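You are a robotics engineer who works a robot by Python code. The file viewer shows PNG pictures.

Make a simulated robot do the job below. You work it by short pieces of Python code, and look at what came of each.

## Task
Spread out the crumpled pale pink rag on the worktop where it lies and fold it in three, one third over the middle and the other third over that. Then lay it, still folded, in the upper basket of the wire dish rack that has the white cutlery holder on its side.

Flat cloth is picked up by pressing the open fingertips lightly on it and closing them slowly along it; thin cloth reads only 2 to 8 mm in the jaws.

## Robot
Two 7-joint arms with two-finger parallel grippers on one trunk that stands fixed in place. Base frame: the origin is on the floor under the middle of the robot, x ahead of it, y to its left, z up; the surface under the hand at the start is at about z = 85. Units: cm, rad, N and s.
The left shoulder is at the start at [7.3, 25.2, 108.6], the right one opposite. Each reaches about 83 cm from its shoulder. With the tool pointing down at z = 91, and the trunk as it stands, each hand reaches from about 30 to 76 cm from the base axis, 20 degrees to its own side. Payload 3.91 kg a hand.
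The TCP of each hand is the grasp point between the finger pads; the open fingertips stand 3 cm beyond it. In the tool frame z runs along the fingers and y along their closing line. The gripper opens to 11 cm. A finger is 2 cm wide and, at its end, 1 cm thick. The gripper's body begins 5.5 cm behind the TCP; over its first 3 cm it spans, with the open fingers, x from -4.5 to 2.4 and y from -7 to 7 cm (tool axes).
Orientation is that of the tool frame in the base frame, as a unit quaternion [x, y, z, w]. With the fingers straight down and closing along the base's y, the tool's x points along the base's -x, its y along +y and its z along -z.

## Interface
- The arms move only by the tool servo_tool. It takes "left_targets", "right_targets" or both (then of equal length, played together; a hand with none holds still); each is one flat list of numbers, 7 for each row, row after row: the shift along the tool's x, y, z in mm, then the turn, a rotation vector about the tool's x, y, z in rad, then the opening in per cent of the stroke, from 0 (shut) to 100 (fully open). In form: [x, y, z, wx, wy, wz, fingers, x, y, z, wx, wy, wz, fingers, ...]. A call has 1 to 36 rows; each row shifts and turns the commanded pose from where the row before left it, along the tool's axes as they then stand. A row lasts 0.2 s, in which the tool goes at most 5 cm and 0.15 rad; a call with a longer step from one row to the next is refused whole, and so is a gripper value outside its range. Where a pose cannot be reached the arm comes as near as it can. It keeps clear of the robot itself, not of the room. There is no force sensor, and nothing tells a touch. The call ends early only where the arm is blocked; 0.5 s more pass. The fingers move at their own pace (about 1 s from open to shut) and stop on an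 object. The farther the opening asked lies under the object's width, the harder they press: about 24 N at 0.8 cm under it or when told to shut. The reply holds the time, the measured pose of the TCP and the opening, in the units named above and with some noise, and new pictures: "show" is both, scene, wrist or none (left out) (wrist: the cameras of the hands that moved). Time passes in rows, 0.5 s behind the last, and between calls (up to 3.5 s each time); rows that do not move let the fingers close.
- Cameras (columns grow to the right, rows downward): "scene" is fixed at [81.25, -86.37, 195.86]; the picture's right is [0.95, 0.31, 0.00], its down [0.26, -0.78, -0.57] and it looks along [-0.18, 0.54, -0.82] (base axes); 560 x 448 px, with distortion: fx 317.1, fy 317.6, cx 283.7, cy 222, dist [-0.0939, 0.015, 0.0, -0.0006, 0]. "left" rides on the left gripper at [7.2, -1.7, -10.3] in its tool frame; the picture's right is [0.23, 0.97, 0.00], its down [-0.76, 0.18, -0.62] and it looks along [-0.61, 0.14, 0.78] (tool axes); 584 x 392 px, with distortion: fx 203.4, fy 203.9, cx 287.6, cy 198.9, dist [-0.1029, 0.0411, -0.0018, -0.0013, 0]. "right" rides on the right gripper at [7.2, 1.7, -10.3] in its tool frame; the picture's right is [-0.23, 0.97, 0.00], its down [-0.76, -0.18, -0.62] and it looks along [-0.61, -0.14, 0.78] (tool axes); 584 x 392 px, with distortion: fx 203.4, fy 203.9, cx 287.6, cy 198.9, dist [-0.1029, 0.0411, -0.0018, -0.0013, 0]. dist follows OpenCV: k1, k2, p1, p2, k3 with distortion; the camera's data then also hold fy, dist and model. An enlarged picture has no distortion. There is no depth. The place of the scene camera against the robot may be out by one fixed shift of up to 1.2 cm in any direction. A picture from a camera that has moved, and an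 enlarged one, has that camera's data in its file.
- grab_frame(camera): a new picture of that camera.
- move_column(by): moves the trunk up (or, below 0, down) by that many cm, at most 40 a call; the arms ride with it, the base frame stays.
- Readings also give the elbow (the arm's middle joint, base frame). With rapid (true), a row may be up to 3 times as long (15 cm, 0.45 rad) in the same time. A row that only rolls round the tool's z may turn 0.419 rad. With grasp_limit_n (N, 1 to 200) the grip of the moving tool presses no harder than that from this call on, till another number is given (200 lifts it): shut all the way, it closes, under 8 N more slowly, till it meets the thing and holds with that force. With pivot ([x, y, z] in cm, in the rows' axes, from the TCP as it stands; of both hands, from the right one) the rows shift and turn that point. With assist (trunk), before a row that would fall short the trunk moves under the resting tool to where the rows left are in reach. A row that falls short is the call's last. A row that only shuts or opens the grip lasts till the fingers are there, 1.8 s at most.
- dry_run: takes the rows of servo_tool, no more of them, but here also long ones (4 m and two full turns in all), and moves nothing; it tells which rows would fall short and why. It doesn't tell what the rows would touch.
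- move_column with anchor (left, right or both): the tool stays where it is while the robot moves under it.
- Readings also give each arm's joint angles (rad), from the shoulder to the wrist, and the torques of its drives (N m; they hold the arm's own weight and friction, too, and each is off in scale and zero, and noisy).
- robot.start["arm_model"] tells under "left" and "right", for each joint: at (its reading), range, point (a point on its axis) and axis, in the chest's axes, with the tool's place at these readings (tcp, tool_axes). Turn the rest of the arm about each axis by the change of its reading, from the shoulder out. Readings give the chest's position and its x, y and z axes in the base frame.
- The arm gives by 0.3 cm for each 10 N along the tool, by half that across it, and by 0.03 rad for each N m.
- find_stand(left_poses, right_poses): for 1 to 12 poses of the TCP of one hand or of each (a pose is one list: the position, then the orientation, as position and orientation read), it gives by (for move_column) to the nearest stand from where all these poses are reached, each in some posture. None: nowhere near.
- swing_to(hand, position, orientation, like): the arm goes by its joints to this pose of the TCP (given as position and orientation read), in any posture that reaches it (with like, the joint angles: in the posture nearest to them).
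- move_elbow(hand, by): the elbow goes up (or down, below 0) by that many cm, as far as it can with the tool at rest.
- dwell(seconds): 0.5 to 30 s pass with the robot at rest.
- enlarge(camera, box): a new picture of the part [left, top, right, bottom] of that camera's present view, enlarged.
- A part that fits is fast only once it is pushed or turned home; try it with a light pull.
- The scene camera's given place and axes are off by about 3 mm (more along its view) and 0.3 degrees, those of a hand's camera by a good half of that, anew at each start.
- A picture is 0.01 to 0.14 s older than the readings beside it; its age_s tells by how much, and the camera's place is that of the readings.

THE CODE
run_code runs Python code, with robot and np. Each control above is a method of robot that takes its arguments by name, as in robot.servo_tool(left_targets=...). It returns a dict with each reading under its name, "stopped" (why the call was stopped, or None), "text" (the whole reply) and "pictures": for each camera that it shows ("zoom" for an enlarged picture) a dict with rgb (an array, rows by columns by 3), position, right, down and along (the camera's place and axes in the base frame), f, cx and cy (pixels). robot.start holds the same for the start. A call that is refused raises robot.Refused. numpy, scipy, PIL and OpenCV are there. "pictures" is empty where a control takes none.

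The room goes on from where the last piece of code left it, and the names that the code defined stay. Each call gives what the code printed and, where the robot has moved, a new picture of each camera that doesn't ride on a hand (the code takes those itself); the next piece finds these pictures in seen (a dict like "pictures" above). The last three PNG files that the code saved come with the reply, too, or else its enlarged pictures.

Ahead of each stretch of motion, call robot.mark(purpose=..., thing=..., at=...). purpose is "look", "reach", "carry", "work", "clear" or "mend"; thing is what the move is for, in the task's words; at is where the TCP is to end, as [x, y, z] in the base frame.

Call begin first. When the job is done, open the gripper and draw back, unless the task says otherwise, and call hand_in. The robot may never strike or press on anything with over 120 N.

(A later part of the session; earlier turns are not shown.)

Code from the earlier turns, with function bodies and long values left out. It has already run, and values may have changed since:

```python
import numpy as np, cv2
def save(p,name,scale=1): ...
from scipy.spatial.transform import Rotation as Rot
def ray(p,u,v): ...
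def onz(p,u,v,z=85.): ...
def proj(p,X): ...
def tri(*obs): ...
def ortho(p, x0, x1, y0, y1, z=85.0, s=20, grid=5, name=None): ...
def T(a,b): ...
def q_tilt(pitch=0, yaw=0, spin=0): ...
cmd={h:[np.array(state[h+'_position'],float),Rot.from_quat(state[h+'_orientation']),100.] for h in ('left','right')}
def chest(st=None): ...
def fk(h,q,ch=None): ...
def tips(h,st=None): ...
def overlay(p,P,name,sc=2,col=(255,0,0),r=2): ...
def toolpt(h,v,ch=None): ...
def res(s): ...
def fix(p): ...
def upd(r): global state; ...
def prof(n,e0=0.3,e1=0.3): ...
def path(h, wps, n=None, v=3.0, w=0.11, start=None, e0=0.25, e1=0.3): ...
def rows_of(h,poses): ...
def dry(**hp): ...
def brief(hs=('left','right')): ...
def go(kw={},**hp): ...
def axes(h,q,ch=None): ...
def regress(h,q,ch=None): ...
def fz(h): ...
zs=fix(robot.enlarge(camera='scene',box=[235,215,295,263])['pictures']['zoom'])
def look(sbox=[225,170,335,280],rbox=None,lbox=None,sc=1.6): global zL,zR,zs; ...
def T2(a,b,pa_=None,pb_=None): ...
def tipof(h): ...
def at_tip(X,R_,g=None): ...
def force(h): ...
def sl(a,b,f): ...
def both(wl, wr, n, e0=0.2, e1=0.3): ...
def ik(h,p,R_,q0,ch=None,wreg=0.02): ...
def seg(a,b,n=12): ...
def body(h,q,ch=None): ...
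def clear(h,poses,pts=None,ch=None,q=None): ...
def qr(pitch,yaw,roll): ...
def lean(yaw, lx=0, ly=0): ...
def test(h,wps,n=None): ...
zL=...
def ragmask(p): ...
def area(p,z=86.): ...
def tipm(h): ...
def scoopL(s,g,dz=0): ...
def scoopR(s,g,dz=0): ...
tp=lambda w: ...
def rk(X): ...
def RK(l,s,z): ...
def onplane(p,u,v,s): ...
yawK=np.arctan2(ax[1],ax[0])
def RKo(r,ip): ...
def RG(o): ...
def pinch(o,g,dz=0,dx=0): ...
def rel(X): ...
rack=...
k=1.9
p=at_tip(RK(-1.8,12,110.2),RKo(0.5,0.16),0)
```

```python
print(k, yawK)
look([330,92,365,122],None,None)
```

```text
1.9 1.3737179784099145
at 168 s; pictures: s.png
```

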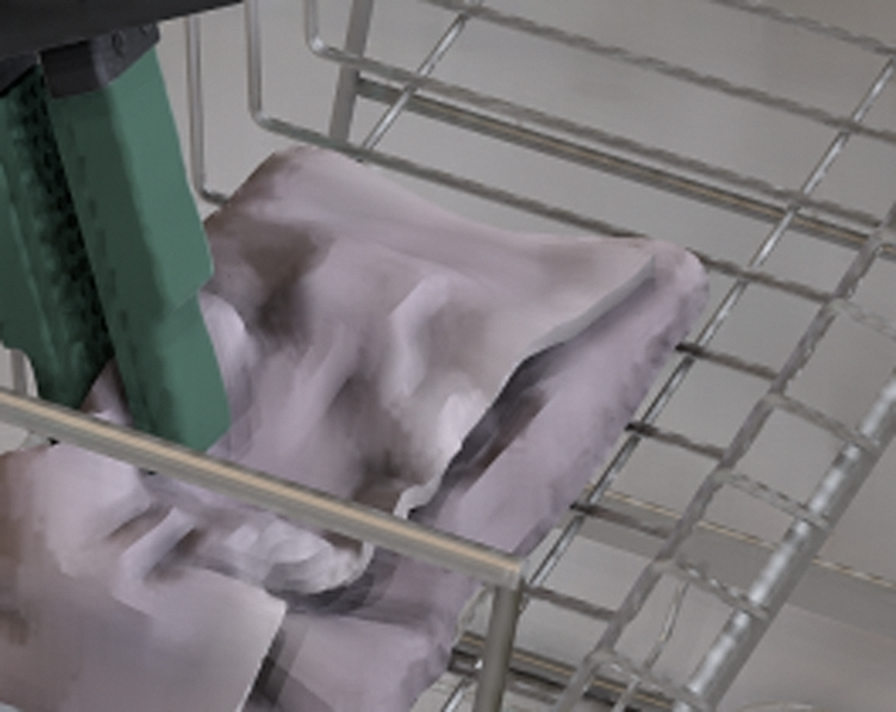

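```python
k=1.6
for nm,px in dict(c1=(300,150),mid=(480,228),c2=(690,250),side=(640,400),side2=(450,660)).items():
    print(nm,[np.round(rk(onz(zs,px[0]/k,px[1]/k,z)),1).tolist() for z in (107.2,107.8,108.5)])
for nm,px in dict(w=(480,195),w2=(720,360),w3=(680,445),w0=(500,118)).items():
    print(nm,np.round(rk(onz(zs,px[0]/k,px[1]/k,106.9)),1))
def RKs(p,ls=0): # closing along s, fingers lean p toward +lat, ls toward +s; camera on the robot side
    return Rot.from_euler('z',yawK-1.5708)*lean(0,p,ls)
R_=RKs(0.45); print(R_.as_matrix().round(2))
for s in (22,26,30,33):
  for (p,ls) in [(0.2,0),(0.3,0),(0.4,0),(0.5,0),(0.3,0.2),(0.4,0.2)]:
    c,q=clear('left',[at_tip(RK(0,s,107.3),RKs(p,ls),30)],rack)
    print(s,p,ls,c,q)
```

```text
c1 [[-4.9, 27.1, 107.2], [-4.6, 26.3, 107.8], [-4.3, 25.3, 108.5]]
mid [[-0.6, 26.5, 107.2], [-0.3, 25.6, 107.8], [-0.0, 24.6, 108.5]]
c2 [[3.5, 27.9, 107.2], [3.7, 27.0, 107.8], [4.0, 26.0, 108.5]]
side [[4.4, 22.7, 107.2], [4.7, 21.8, 107.8], [4.9, 20.9, 108.5]]
side2 [[4.3, 13.2, 107.2], [4.5, 12.4, 107.8], [4.7, 11.5, 108.5]]
w [ -1.1  28.  106.9]
w2 [  5.3  25.1 106.9]
w3 [  5.6  22.1 106.9]
w0 [ -1.8  30.7 106.9]
[[-0.88  0.2   0.43]
 [ 0.18  0.98 -0.09]
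 [-0.43  0.   -0.9 ]]
22 0.2 0 [(3.8, 2.3)] [ 2.13  0.67 -1.65  0.89 -1.57  1.42 -3.  ]
22 0.3 0 [(2.8, 2.1)] [ 2.13  0.72 -1.64  0.96 -1.57  1.35 -3.  ]
22 0.4 0 [(2.0, 1.7)] [ 2.13  0.78 -1.64  1.04 -1.57  1.26 -3.  ]
22 0.5 0 [(1.2, 1.1)] [ 2.12  0.84 -1.65  1.12 -1.57  1.16 -3.  ]
22 0.3 0.2 [(1.0, 2.4)] [ 2.22  0.66 -1.86  0.96 -1.58  1.31 -3.  ]
22 0.4 0.2 [(0.1, 1.9)] [ 2.19  0.72 -1.78  1.04 -1.64  1.25 -3.  ]
26 0.2 0 [(5.4, 1.7)] [ 2.15  0.71 -1.7   0.88 -1.57  1.37 -3.  ]
26 0.3 0 [(4.4, 1.5)] [ 2.15  0.76 -1.7   0.95 -1.57  1.29 -3.  ]
26 0.4 0 [(3.6, 1.1)] [ 2.15  0.81 -1.7   1.01 -1.57  1.21 -3.  ]
26 0.5 0 [(2.8, 0.7)] [ 2.15  0.86 -1.71  1.08 -1.57  1.11 -3.  ]
26 0.3 0.2 [(2.5, 1.8)] [ 2.25  0.69 -1.93  0.95 -1.57  1.24 -3.  ]
26 0.4 0.2 [(1.6, 1.3)] [ 2.25  0.74 -1.94  1.02 -1.58  1.15 -3.  ]
30 0.2 0 [(7.1, 1.2)] [ 2.17  0.74 -1.77  0.87 -1.57  1.3  -3.  ]
30 0.3 0 [(6.1, 1.0)] [ 2.17  0.78 -1.76  0.92 -1.57  1.23 -3.  ]
30 0.4 0 [(5.2, 0.7)] [ 2.17  0.83 -1.77  0.98 -1.57  1.15 -3.  ]
30 0.5 0 [(4.5, 0.3)] [ 2.17  0.88 -1.77  1.04 -1.57  1.06 -3.  ]
30 0.3 0.2 [(4.1, 1.1)] [ 2.26  0.72 -2.    0.93 -1.57  1.17 -3.  ]
30 0.4 0.2 [(3.1, 0.8)] [ 2.27  0.77 -2.    0.99 -1.57  1.09 -3.  ]
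33 0.2 0 [(8.3, 0.7)] [ 2.19  0.76 -1.82  0.85 -1.57  1.25 -3.  ]
33 0.3 0 [(7.4, 0.6)] [ 2.19  0.8  -1.81  0.9  -1.57  1.18 -3.  ]
33 0.4 0 [(6.5, 0.3)] [ 2.19  0.84 -1.81  0.96 -1.57  1.1  -3.  ]
33 0.5 0 [(5.7, -0.0)] [ 2.18  0.89 -1.82  1.01 -1.57  1.01 -3.  ]
33 0.3 0.2 [(5.3, 0.6)] [ 2.27  0.73 -2.04  0.91 -1.57  1.12 -3.  ]
33 0.4 0.2 [(4.3, 0.3)] [ 2.28  0.78 -2.05  0.96 -1.57  1.04 -3.  ]
at 168 s; pictures: none, as the robot has not moved
```

```python
am=robot.start['arm_model']['left']
print({kk:(vv if kk!='joints' else '') for kk,vv in am.items()} if isinstance(am,dict) else am)
def RKf(p,ls=0,yaw=np.pi): return Rot.from_euler('z',yawK-1.5708)*lean(yaw,p,ls)
for s in (24,28,32):
  for (p,ls) in [(0.2,0),(0.3,0),(0.4,0),(0.5,0),(0.6,0),(0.3,0.2),(0.4,0.2)]:
    c,q=clear('left',[at_tip(RK(0,s,107.3),RKf(p,ls),30)],rack)
    print(s,p,ls,c,q)
```

```text
{'at': [2.77874, 0.39218, -1.52594, 1.29399, -1.01543, 2.00329, -2.09998], 'range': [[-1.15192, 2.96706], [-0.40143, 2.56563], [-2.56563, 2.56563], [0.03491, 2.51327], [-2.86234, 2.86234], [-2.00713, 2.00713], [-3.00197, 3.00197]], 'point': [[2.0, 18.2, 0.0], [2.0, 25.2, 0.0], [5.27, 29.02, 8.63], [13.2, 35.15, 29.87], [15.83, 29.31, 37.9], [19.58, 12.94, 50.33], [22.4, 12.93, 45.6]], 'axis': [[0.0, -1.0, 0.0], [-0.9349, 0.0, 0.3549], [-0.328, -0.3822, -0.8639], [0.94, -0.0414, -0.3385], [-0.1797, 0.7836, -0.5947], [0.742, 0.5049, 0.4411], [-0.5111, 0.0002, 0.8595]], 'slides': [False, False, False, False, False, False, False], 'tcp': [29.3, 12.93, 34.0], 'tool_axes': [[-0.8595, 0.0, -0.5111], [0.0001, 1.0, -0.0002], [0.5111, -0.0002, -0.8595]]}
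24 0.2 0 [(0.7, 3.6)] [ 2.09  0.39 -1.41  0.19 -1.68  1.53 -0.39]
24 0.3 0 [(0.0, 3.1)] [ 2.05  0.56 -1.39  0.52 -1.66  1.48 -0.24]
24 0.4 0 [(0.0, 2.3)] [ 2.01  0.69 -1.36  0.78 -1.67  1.39 -0.12]
24 0.5 0 [(0.0, 1.5)] [ 1.97  0.79 -1.33  0.95 -1.68  1.29 -0.05]
24 0.6 0 [(0.0, 0.6)] [ 1.92  0.87 -1.3   1.08 -1.71  1.19  0.  ]
24 0.3 0.2 [(0.0, 2.8)] [ 2.04  0.63 -1.43  0.79 -1.84  1.46 -0.04]
24 0.4 0.2 [(0.0, 1.9)] [ 2.    0.72 -1.38  0.97 -1.88  1.39  0.04]
28 0.2 0 [(2.2, 2.6)] [ 2.08  0.44 -1.4   0.19 -1.69  1.49 -0.44]
28 0.3 0 [(0.8, 2.8)] [ 2.08  0.45 -1.38  0.19 -1.66  1.44 -0.46]
28 0.4 0 [(0.0, 2.3)] [ 2.04  0.61 -1.36  0.48 -1.64  1.39 -0.33]
28 0.5 0 [(0.0, 1.5)] [ 1.99  0.75 -1.33  0.74 -1.64  1.29 -0.22]
28 0.6 0 [(0.0, 0.6)] [ 1.94  0.84 -1.3   0.91 -1.65  1.19 -0.16]
28 0.3 0.2 [(0.0, 2.8)] [ 2.06  0.57 -1.45  0.56 -1.81  1.42 -0.22]
28 0.4 0.2 [(0.0, 1.9)] [ 2.02  0.7  -1.4   0.79 -1.84  1.35 -0.11]
32 0.2 0 [(3.7, 1.6)] [ 2.08  0.49 -1.39  0.19 -1.71  1.43 -0.49]
32 0.3 0 [(2.4, 1.7)] [ 2.07  0.5  -1.37  0.19 -1.67  1.39 -0.51]
32 0.4 0 [(1.1, 1.7)] [ 2.06  0.52 -1.35  0.19 -1.63  1.35 -0.54]
32 0.5 0 [(0.0, 1.5)] [ 2.03  0.6  -1.32  0.33 -1.6   1.3  -0.5 ]
32 0.6 0 [(0.0, 0.6)] [ 1.97  0.77 -1.29  0.65 -1.6   1.2  -0.36]
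32 0.3 0.2 [(0.7, 2.3)] [ 2.08  0.45 -1.46  0.19 -1.76  1.34 -0.46]
32 0.4 0.2 [(0.0, 1.9)] [ 2.04  0.62 -1.42  0.51 -1.79  1.31 -0.31]
at 168 s; pictures: none, as the robot has not moved
```

```python
R0=RKo(0.5,0.16); X0=RK(-1.8,12,110.2)
op=[at_tip(X0,R0,g) for g in (12,24)]
X1=X0-R0.apply([0,0,3.5])
R2=RKf(0.4,0.0)
wps=[at_tip(X1,sl(R0,R2,0.05),28),at_tip(RK(-2.0,18,115.0),sl(R0,R2,0.5),35),at_tip(RK(-1.6,25,112.5),R2,40)]
pa=path('left',wps,start=op[-1],n=18)
c,q=clear('left',op+pa,rack); print(c,q)
d=dry(left=op+pa)
```

```text
[(0.0, 1.5), (0.0, 1.5), (0.0, 2.1), (0.0, 3.8), (0.0, 5.0), (0.0, 5.6), (0.0, 6.1), (0.0, 6.5), (0.0, 6.8), (0.0, 7.1), (0.0, 7.3), (0.0, 7.5), (0.0, 7.5), (0.0, 7.4), (0.0, 7.3), (0.0, 7.1), (0.0, 6.9), (0.0, 6.7), (0.0, 6.6), (0.0, 6.5)] [ 2.1   0.71 -1.35  0.77 -1.66  1.49 -0.14]
dry: every row is in reach
at 168 s; pictures: scene
```

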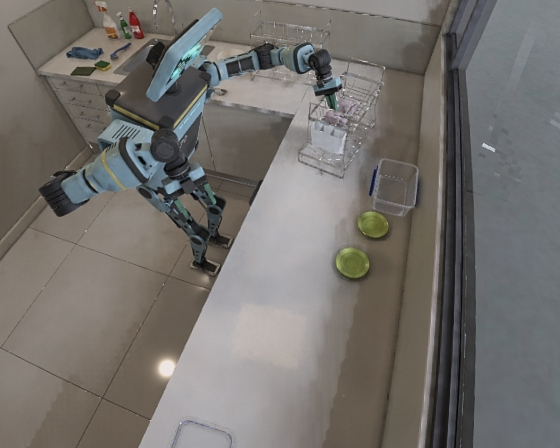

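```python
robot.mark(purpose='clear',thing='pale pink rag',at=[float(v) for v in op[-1][0]])
go(left=[op[-1]])
look([315,70,380,135],None,[])
```

```text
left [65.14, 32.42, 112.86] err [-0.24 -0.14  0.06] [-0.005  0.002 -0.003] w 2.66 q [1.993, 0.834, -1.321, 1.311, -1.593, 1.337, -1.29] tq [19.01, -1.65, 8.87, -0.27, 0.08, -0.65, -0.02] elb [29.42, 47.81, 120.81]
t 168.1 chest [2.97, -0.05, 119.5]
at 168 s; pictures: scene, s.png, l.png
```

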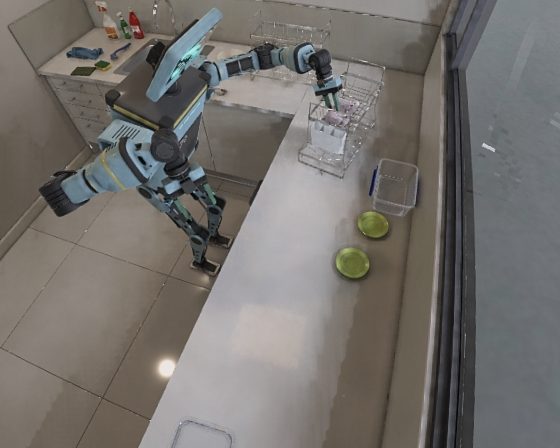

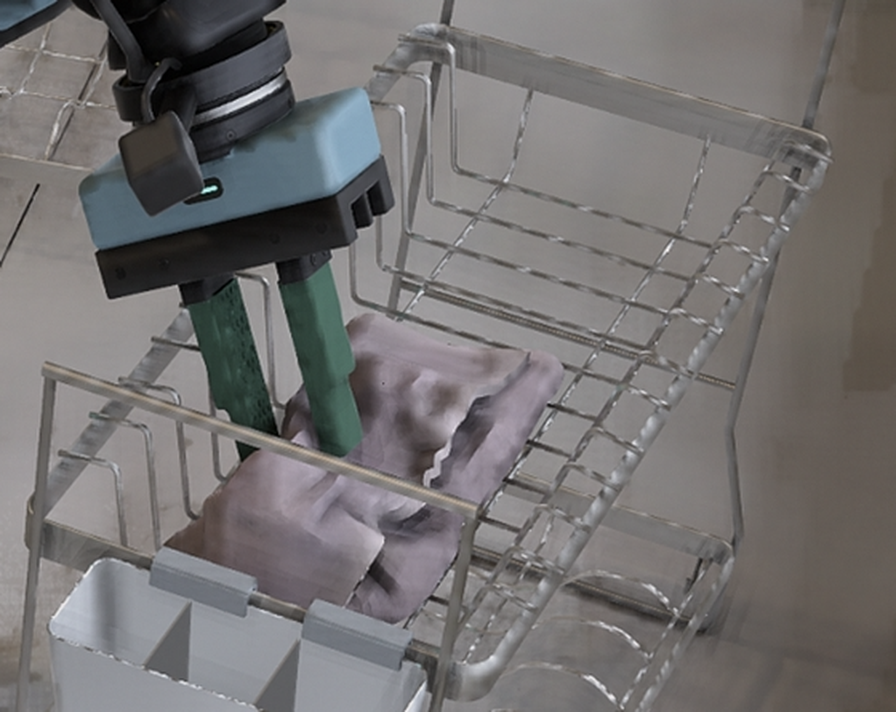

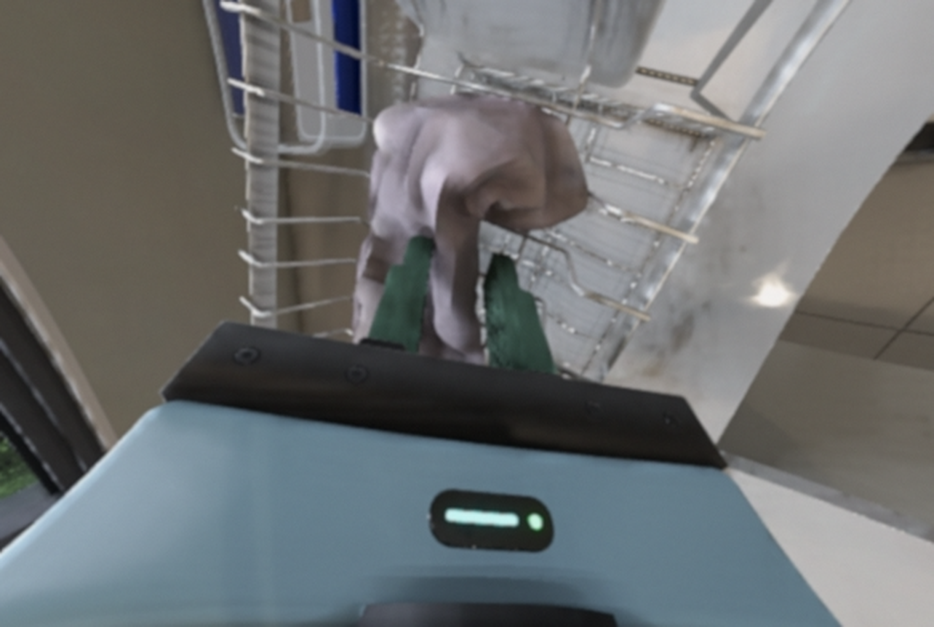

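```python
robot.mark(purpose='reach',thing='pale pink rag',at=[float(v) for v in pa[-1][0]])
go(left=pa)
look([315,70,380,135],None,[])
```

```text
left [68.12, 44.73, 115.34] err [-0.17 -0.03  0.08] [ 0.002  0.    -0.005] w 4.33 q [2.091, 0.714, -1.321, 0.784, -1.686, 1.503, -0.129] tq [19.92, -1.73, 6.24, 1.59, 0.12, -0.51, -0.09] elb [31.37, 44.99, 123.61]
t 172.3 chest [2.97, -0.05, 119.5]
at 172 s; pictures: scene, s.png, l.png
```

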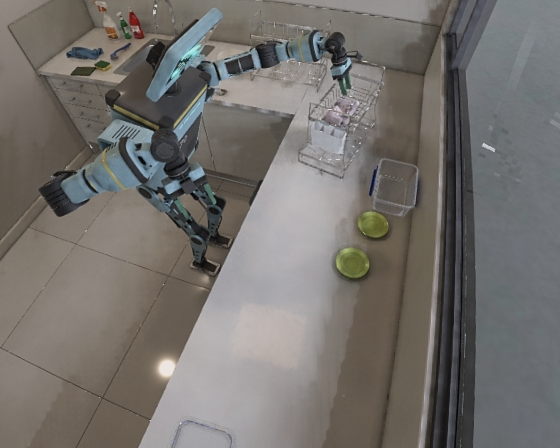

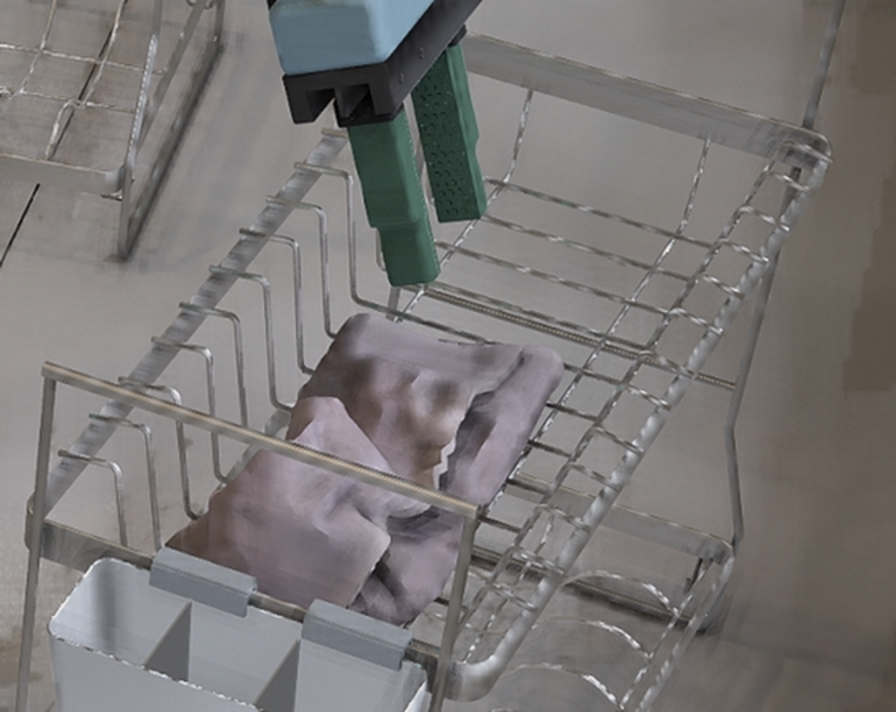

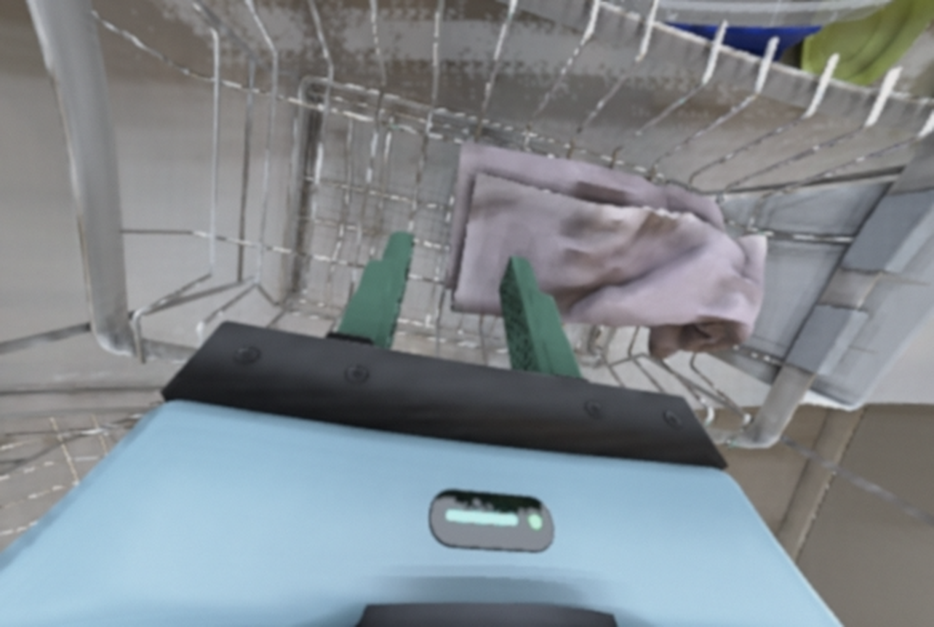

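```python
look([330,92,365,122],None,[240,60,400,220])
zL1=zL
zL2=robot.enlarge(camera='left',box=[350,90,510,250])['pictures']['zoom']; save(zL2,'l2.png',1.6)
```

```text
at 172 s; pictures: s.png, l.png, l2.png
```

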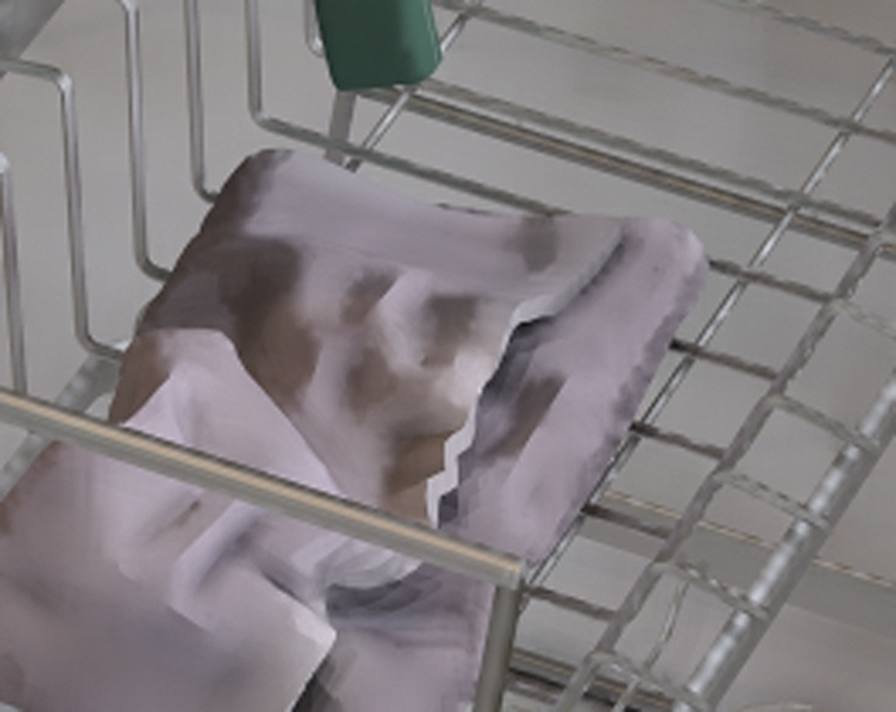

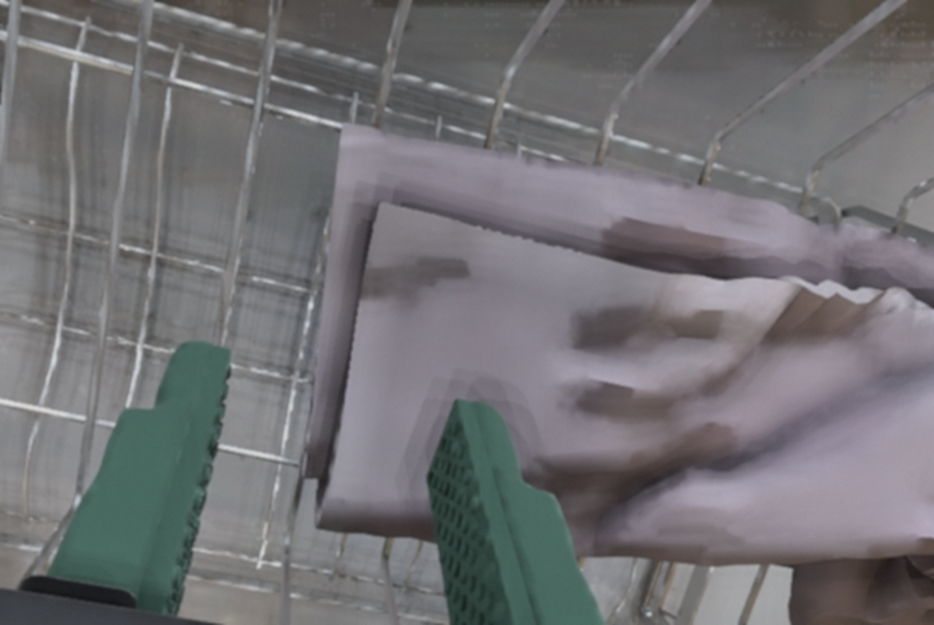

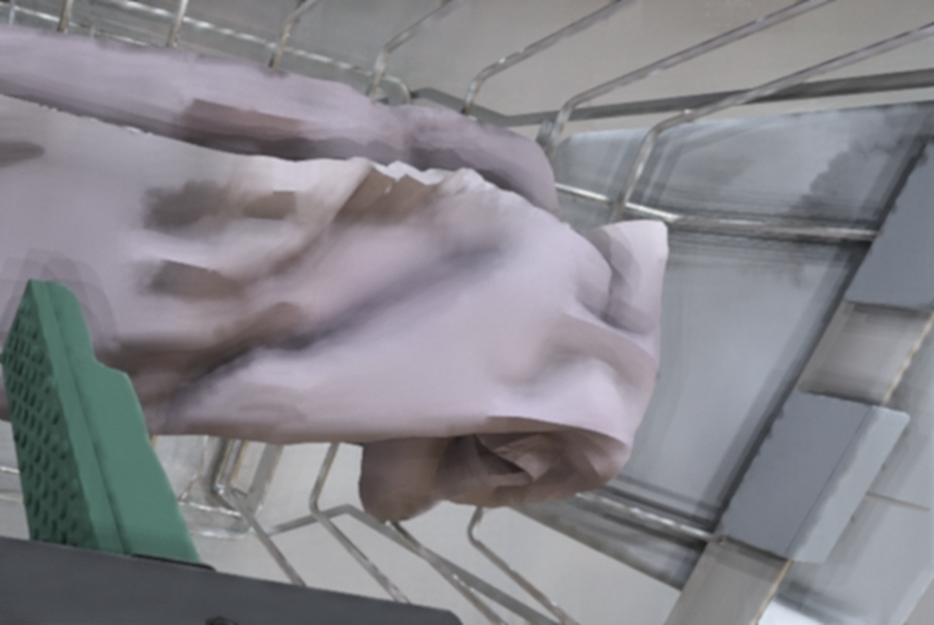

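```python
for nm,a,b in [('flap',(625,226),(380,203)),('farfold',(685,228),(343,127)),('nearfold',(275,150),(317,527)),('wire31x',(790,213),(260,110)),('wire25',(690,347),(490,145)),('wire22',(640,428),(600,163))]:
    X,e=T2(a,b,zs,zL1); print(nm,np.round(rk(X),2),e)
for nm,px in dict(endtop_mid=(348,380),endbot_mid=(315,380),w28a=(290,560),w28b=(383,110),w31a=(225,340),w31b=(262,100),w25=(490,140),w22=(600,160),nearfold=(450,545),farfold=(500,152)).items():
    print(nm,[np.round(rk(onz(zL1,px[0]/k,px[1]/k,z)),2).tolist() for z in (106.9,107.4,108)])
for nm,px in dict(Acorner=(385,518),Aend=(520,505),Atop=(630,440),Afar=(665,225),Afar2=(550,170)).items():
    print(nm,[np.round(rk(onz(zL2,px[0]/k,px[1]/k,z)),1).tolist() for z in (107,108.5,110,111.5)])
```

```text
flap [  2.87  24.66 109.47] [0. 0.]
farfold [  4.03  25.72 109.2 ] [0.21 0.21]
nearfold [ -4.73  24.43 108.92] [0.16 0.16]
wire31x [  4.82  27.87 108.42] [0.53 0.53]
wire25 [  5.02  22.45 108.75] [0.25 0.25]
wire22 [  5.18  19.71 108.67] [0.13 0.13]
endtop_mid [[-1.19, 24.2, 106.9], [-1.17, 24.26, 107.4], [-1.14, 24.33, 108.0]]
endbot_mid [[-1.38, 25.08, 106.9], [-1.35, 25.12, 107.4], [-1.32, 25.16, 108.0]]
w28a [[-6.5, 24.72, 106.9], [-6.35, 24.77, 107.4], [-6.17, 24.83, 108.0]]
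w28b [[5.38, 24.8, 106.9], [5.25, 24.84, 107.4], [5.09, 24.9, 108.0]]
w31a [[-0.87, 27.62, 106.9], [-0.86, 27.6, 107.4], [-0.84, 27.57, 108.0]]
w31b [[4.88, 27.74, 106.9], [4.76, 27.72, 107.4], [4.61, 27.68, 108.0]]
w25 [[5.37, 21.99, 106.9], [5.24, 22.1, 107.4], [5.08, 22.23, 108.0]]
w22 [[5.61, 19.04, 106.9], [5.47, 19.22, 107.4], [5.3, 19.44, 108.0]]
nearfold [[-5.17, 20.23, 106.9], [-5.05, 20.38, 107.4], [-4.91, 20.57, 108.0]]
farfold [[5.17, 21.66, 106.9], [5.04, 21.78, 107.4], [4.89, 21.92, 108.0]]
Acorner [[-6.0, 7.8, 107.0], [-5.5, 9.2, 108.5], [-5.1, 10.6, 110.0], [-4.7, 11.9, 111.5]]
Aend [[-4.7, 3.4, 107.0], [-4.4, 5.1, 108.5], [-4.0, 6.8, 110.0], [-3.7, 8.4, 111.5]]
Atop [[-1.9, 0.6, 107.0], [-1.8, 2.5, 108.5], [-1.7, 4.4, 110.0], [-1.5, 6.3, 111.5]]
Afar [[4.4, 2.9, 107.0], [4.1, 4.6, 108.5], [3.8, 6.4, 110.0], [3.4, 8.1, 111.5]]
Afar2 [[5.0, 7.2, 107.0], [4.7, 8.6, 108.5], [4.3, 10.0, 110.0], [3.9, 11.4, 111.5]]
at 172 s; pictures: none, as the robot has not moved
```

```python
for nm,a,b in [('w5xlong',(738,279),(260,108)),('w4xlong',(790,207),(137,70)),('w5xnear',(363,155),(212,446)),('w4xnear',(412,88),(90,421))]:
    X,e=T2(a,b,zs,zL1); print(nm,np.round(rk(X),2),e)
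for (s,z,p,ls) in [(24.3,107.9,0.4,-0.1),(24.3,107.9,0.45,-0.1),(24.3,107.9,0.38,0),(33.5,109.5,0.5,0.15),(33.5,109.5,0.55,0.15),(33.5,108.5,0.5,0.25),(34.5,109,0.55,0.25),(35.5,109,0.55,0.3)]:
    P=at_tip(RK(-0.3,s,z),RKf(p,ls),30)
    c,q=clear('left',[P],rack)
    print(s,z,p,ls,c,q,test('left',[(RK(-0.3,s,z),RKf(p,ls),30)],8))
```

```text
w5xlong [  4.66  27.74 107.  ] [0.03 0.03]
w4xlong [  4.72  30.7  106.94] [0.07 0.07]
w5xnear [ -3.64  27.45 107.32] [0. 0.]
w4xnear [ -3.76  30.72 106.93] [0.07 0.07]
24.3 107.9 0.4 -0.1 [(0.0, 2.4)] [ 2.01  0.66 -1.28  0.65 -1.62  1.44 -0.22] ok
24.3 107.9 0.45 -0.1 [(0.0, 2.0)] [ 1.98  0.72 -1.27  0.76 -1.61  1.39 -0.18] ok
24.3 107.9 0.38 0 [(0.0, 2.9)] [ 2.02  0.68 -1.33  0.74 -1.69  1.43 -0.15] ok
33.5 109.5 0.5 0.15 [(0.0, 2.8)] [ 2.05  0.69 -1.34  0.55 -1.75  1.27 -0.35] ok
33.5 109.5 0.55 0.15 [(0.0, 2.4)] [ 2.02  0.75 -1.33  0.67 -1.75  1.23 -0.3 ] ok
33.5 108.5 0.5 0.25 [(0.0, 1.5)] [ 2.02  0.75 -1.39  0.73 -1.84  1.23 -0.22] ok
34.5 109 0.55 0.25 [(0.0, 1.5)] [ 2.01  0.78 -1.37  0.75 -1.84  1.19 -0.23] ok
35.5 109 0.55 0.3 [(0.0, 1.3)] [ 2.01  0.78 -1.39  0.75 -1.87  1.16 -0.22] ok
at 172 s; pictures: scene
```

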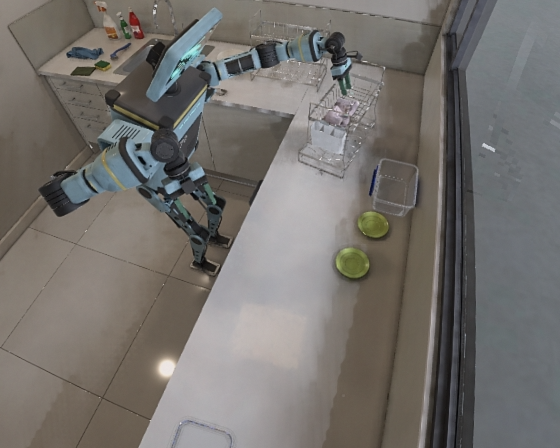

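```python
Rp=RKf(0.39,-0.08); Xp=RK(0.0,24.2,107.8)
pa=path('left',[at_tip(RK(-0.3,24.35,109.8),sl(cmd['left'][1],Rp,0.8),42),at_tip(Xp,Rp,42)],n=7,e1=0.5)
print(clear('left',pa,rack)[0]); d=dry(left=pa)
if 'every row' in d['text']:
    robot.mark(purpose='reach',thing='pale pink rag',at=[float(v) for v in pa[-1][0]])
    go(left=pa); print(force('left'), rk(tipm('left')))
look([330,92,365,122],None,[220,60,400,220])
```

```text
[(0.0, 6.2), (0.0, 5.5), (0.0, 4.7), (0.0, 4.0), (0.0, 3.3), (0.0, 2.9), (0.0, 2.7)]
dry: every row is in reach
left [69.54, 43.69, 110.64] err [-0.24 -0.2   0.07] [ 0.004 -0.002 -0.004] w 4.61 q [2.012, 0.66, -1.297, 0.667, -1.637, 1.447, -0.195] tq [20.99, -1.22, 5.54, 1.69, 0.22, -0.42, -0.05] elb [32.74, 43.05, 121.59]
t 174.1 chest [2.97, -0.05, 119.5]
[ 0.4  0.2 -0.2] [ -0.19968852  23.96854778 107.87155684]
at 174 s; pictures: scene, s.png, l.png
```

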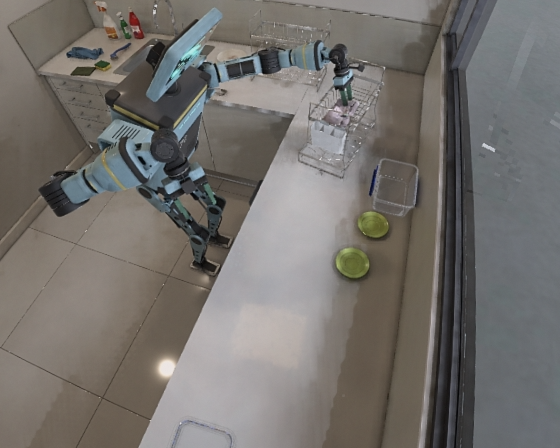

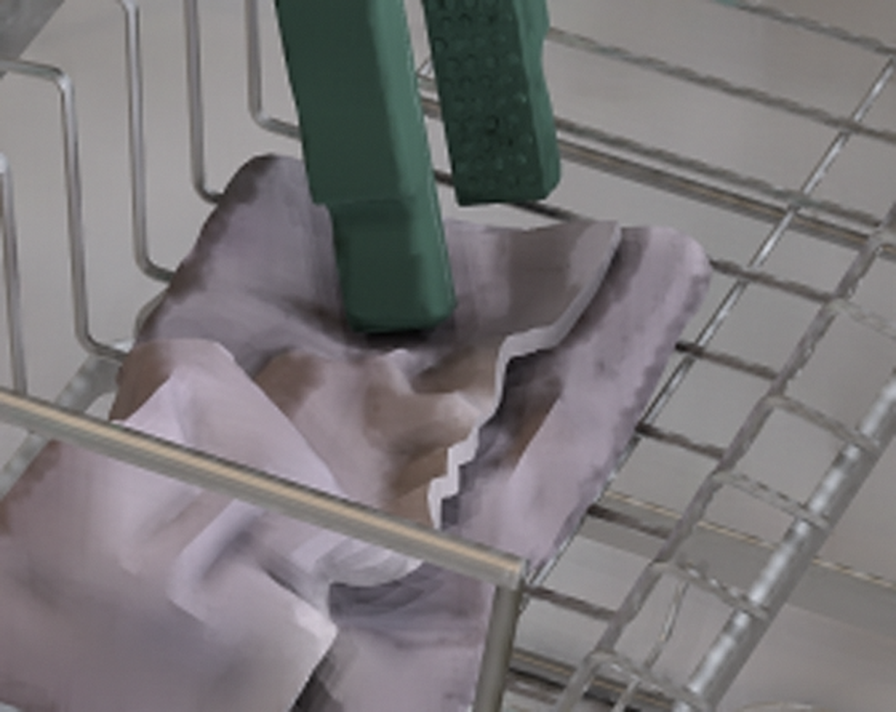

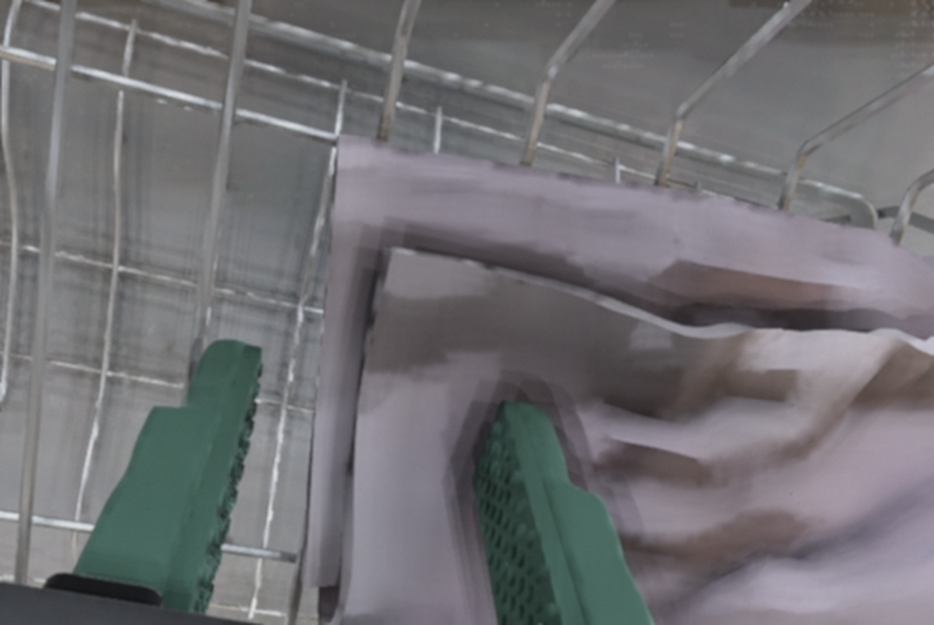

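```python
rows=[at_tip(RK(0.0,24.2,z),Rp,g) for z,g in [(107.65,37),(107.6,30),(107.6,23),(107.6,16),(107.65,9),(107.7,3),(107.8,0)]]
robot.mark(purpose='work',thing='pale pink rag',at=[float(v) for v in rows[-1][0]])
go(left=rows); print(force('left'), rk(tipm('left')))
look([330,92,365,122],None,[220,60,400,220])
```

```text
left [69.6, 43.8, 110.58] err [-0.18 -0.09  0.01] [-0.001 -0.002  0.001] w 0.47 q [2.011, 0.658, -1.293, 0.665, -1.634, 1.445, -0.201] tq [20.68, -1.45, 5.54, 1.46, 0.21, -0.53, -0.03] elb [33.0, 43.53, 121.39]
t 181.2 chest [2.97, -0.05, 119.5]
[-0.3  0.1  0.4] [ -0.16249319  24.07312513 107.81276146]
at 181 s; pictures: scene, s.png, l.png
```

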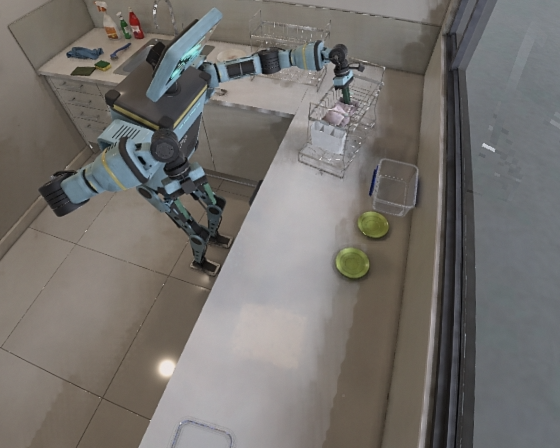

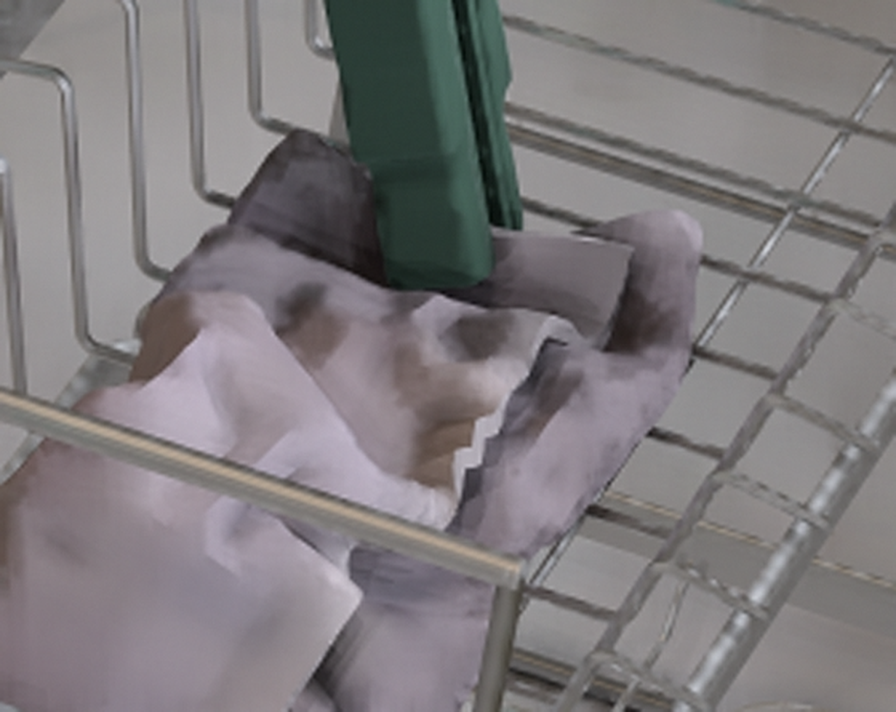

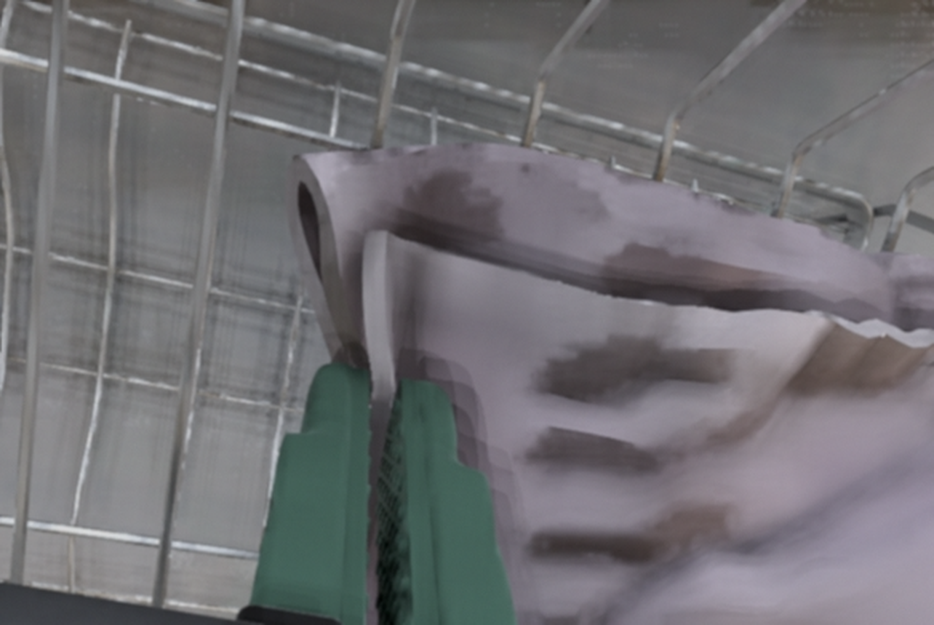

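```python
Rq=RKf(0.45,0.03)
pa=path('left',[at_tip(RK(0.0,25.0,108.8),sl(Rp,Rq,0.3),0),at_tip(RK(0.1,28.0,109.3),Rq,0)],n=7)
print(clear('left',pa,rack)[0]); d=dry(left=pa)
if 'every row' in d['text']:
    robot.mark(purpose='work',thing='pale pink rag',at=[float(v) for v in pa[-1][0]])
    go(left=pa); print(force('left'), rk(tipm('left')))
look([315,80,375,135],None,[220,50,500,260])
```

```text
[(0.0, 2.9), (0.0, 3.4), (0.0, 3.5), (0.0, 3.7), (0.0, 3.7), (0.0, 3.7), (0.0, 3.6)]
dry: every row is in reach
left [70.24, 47.22, 112.04] err [-0.16 -0.1   0.04] [-0.003 -0.005  0.002] w 0.47 q [2.039, 0.681, -1.314, 0.649, -1.698, 1.382, -0.25] tq [21.19, -1.84, 5.47, 1.54, 0.2, -0.58, -0.07] elb [32.59, 43.97, 122.04]
t 183.1 chest [2.98, -0.06, 119.5]
[ 0.3  0.3 -0.4] [-4.65623406e-02  2.78685252e+01  1.09333661e+02]
at 183 s; pictures: scene, s.png, l.png
```

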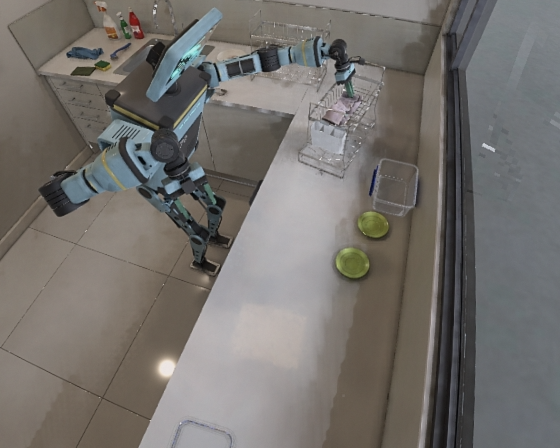

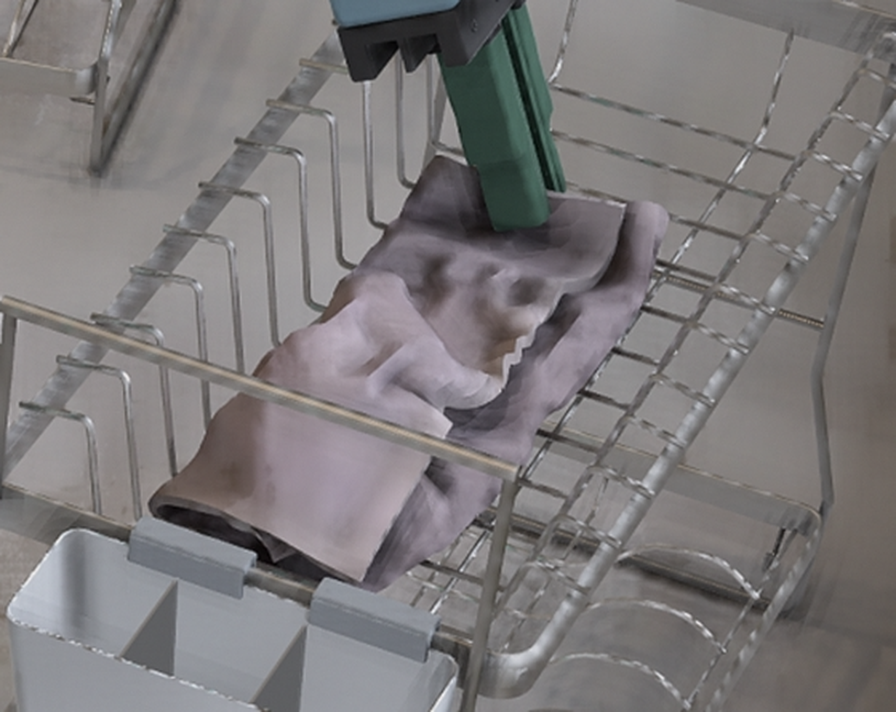

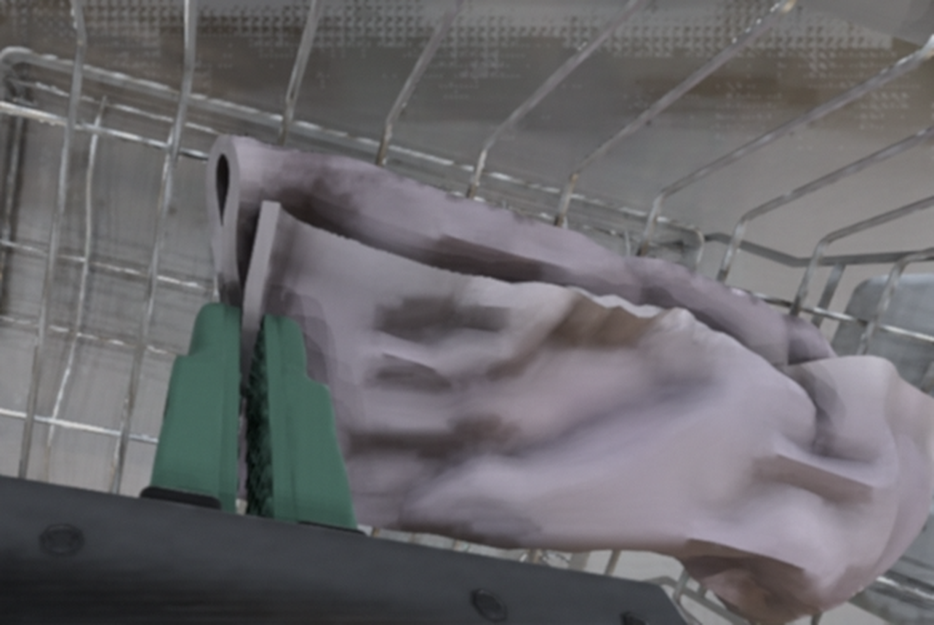

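```python
for nm,px in dict(Anear=(155,503),Aflap=(365,580),Afar=(385,588)).items():
    print(nm,[np.round(rk(onz(zs,px[0]/k,px[1]/k,z)),1).tolist() for z in (107.3,108,109)])
Rr=RKf(0.52,0.16)
pa=path('left',[at_tip(RK(0.2,32.3,109.3),Rr,0)],n=7)
print(clear('left',pa,rack)[0]); d=dry(left=pa)
if 'every row' in d['text']:
    robot.mark(purpose='work',thing='pale pink rag',at=[float(v) for v in pa[-1][0]])
    go(left=pa); print(force('left'), rk(tipm('left')))
look([315,75,380,130],None,[220,50,500,260])
```

```text
Anear [[-6.1, 8.4, 107.3], [-5.8, 7.5, 108.0], [-5.3, 6.2, 109.0]]
Aflap [[2.1, 8.1, 107.3], [2.4, 7.2, 108.0], [2.8, 6.0, 109.0]]
Afar [[2.9, 8.0, 107.3], [3.2, 7.2, 108.0], [3.5, 5.9, 109.0]]
[(0.0, 3.6), (0.0, 3.4), (0.0, 3.2), (0.0, 3.1), (0.0, 2.9), (0.0, 2.7), (0.0, 2.6)]
dry: every row is in reach
left [70.95, 51.08, 111.9] err [-0.14 -0.1   0.03] [-0.003  0.004  0.002] w 0.42 q [2.025, 0.74, -1.339, 0.698, -1.777, 1.258, -0.253] tq [20.33, -1.48, 5.68, 1.88, -0.07, -0.8, 0.02] elb [31.41, 45.65, 121.47]
t 185.0 chest [2.97, -0.05, 119.5]
[-0.3  0.3 -0.1] [9.64181758e-02 3.21612047e+01 1.09337614e+02]
at 185 s; pictures: scene, s.png, l.png
```

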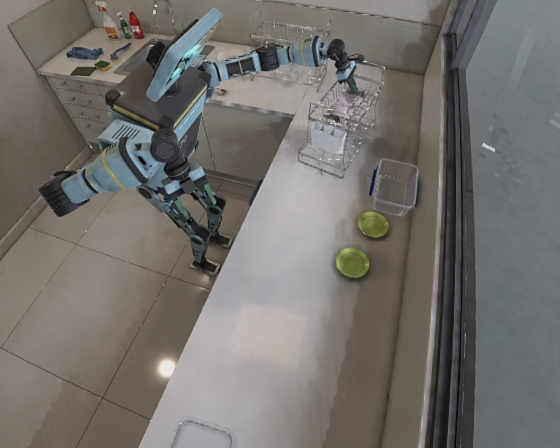

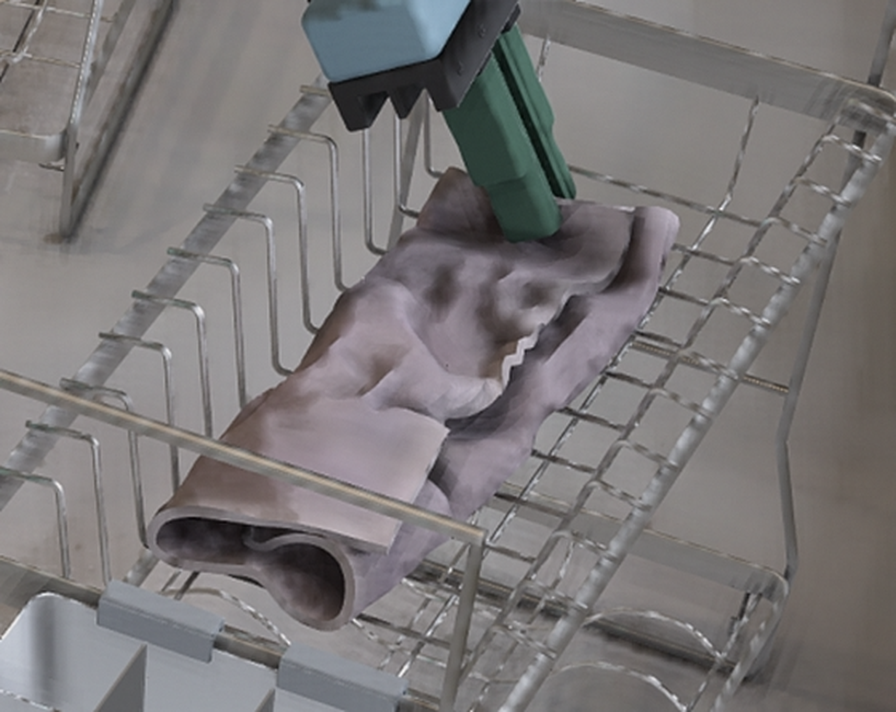

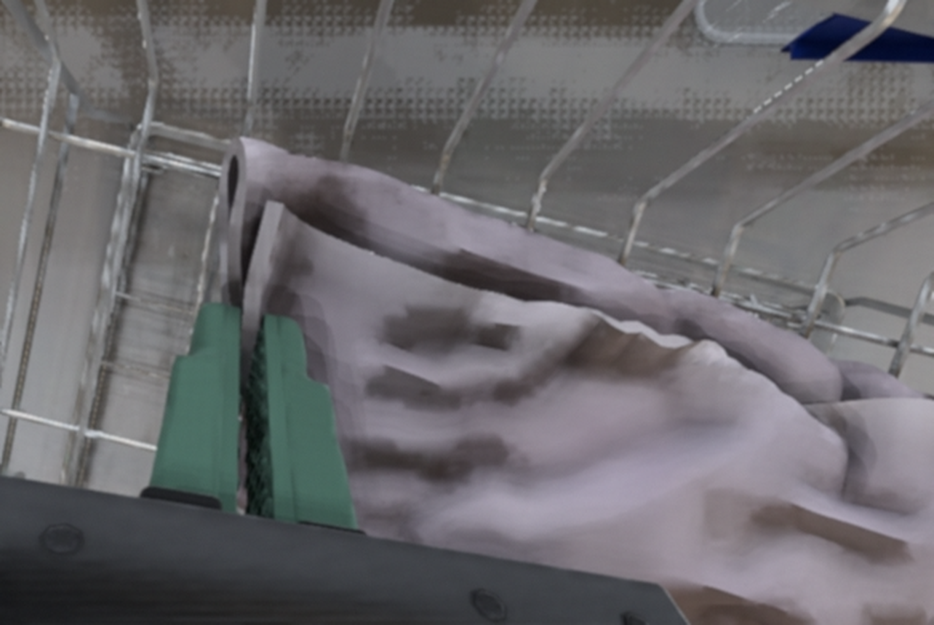

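```python
for nm,px in dict(Anear=(148,540),Anearbot=(190,570),Aflap=(388,548),Afarbot=(325,630),Afar=(354,590),inner=(248,540),top=(260,515)).items():
    print(nm,[np.round(rk(onz(zs,px[0]/k,px[1]/k,z)),1).tolist() for z in (106,107.1,108,109,110)])
look([320,102,352,128],None,[400,90,584,260])
```

```text
Anear [[-6.6, 11.8, 106.0], [-6.1, 10.4, 107.1], [-5.7, 9.3, 108.0], [-5.2, 8.0, 109.0], [-4.7, 6.7, 110.0]]
Anearbot [[-4.5, 11.0, 106.0], [-4.0, 9.6, 107.1], [-3.6, 8.5, 108.0], [-3.2, 7.2, 109.0], [-2.7, 6.0, 110.0]]
Aflap [[1.2, 15.6, 106.0], [1.7, 14.2, 107.1], [2.0, 13.0, 108.0], [2.4, 11.7, 109.0], [2.8, 10.4, 110.0]]
Afarbot [[1.1, 10.2, 106.0], [1.5, 8.9, 107.1], [1.9, 7.8, 108.0], [2.3, 6.5, 109.0], [2.6, 5.3, 110.0]]
Afar [[1.1, 12.8, 106.0], [1.5, 11.4, 107.1], [1.9, 10.3, 108.0], [2.3, 9.0, 109.0], [2.7, 7.7, 110.0]]
inner [[-3.4, 13.6, 106.0], [-2.9, 12.2, 107.1], [-2.5, 11.0, 108.0], [-2.1, 9.7, 109.0], [-1.7, 8.4, 110.0]]
top [[-3.6, 15.1, 106.0], [-3.1, 13.7, 107.1], [-2.7, 12.5, 108.0], [-2.3, 11.2, 109.0], [-1.9, 9.9, 110.0]]
at 185 s; pictures: s.png, l.png
```

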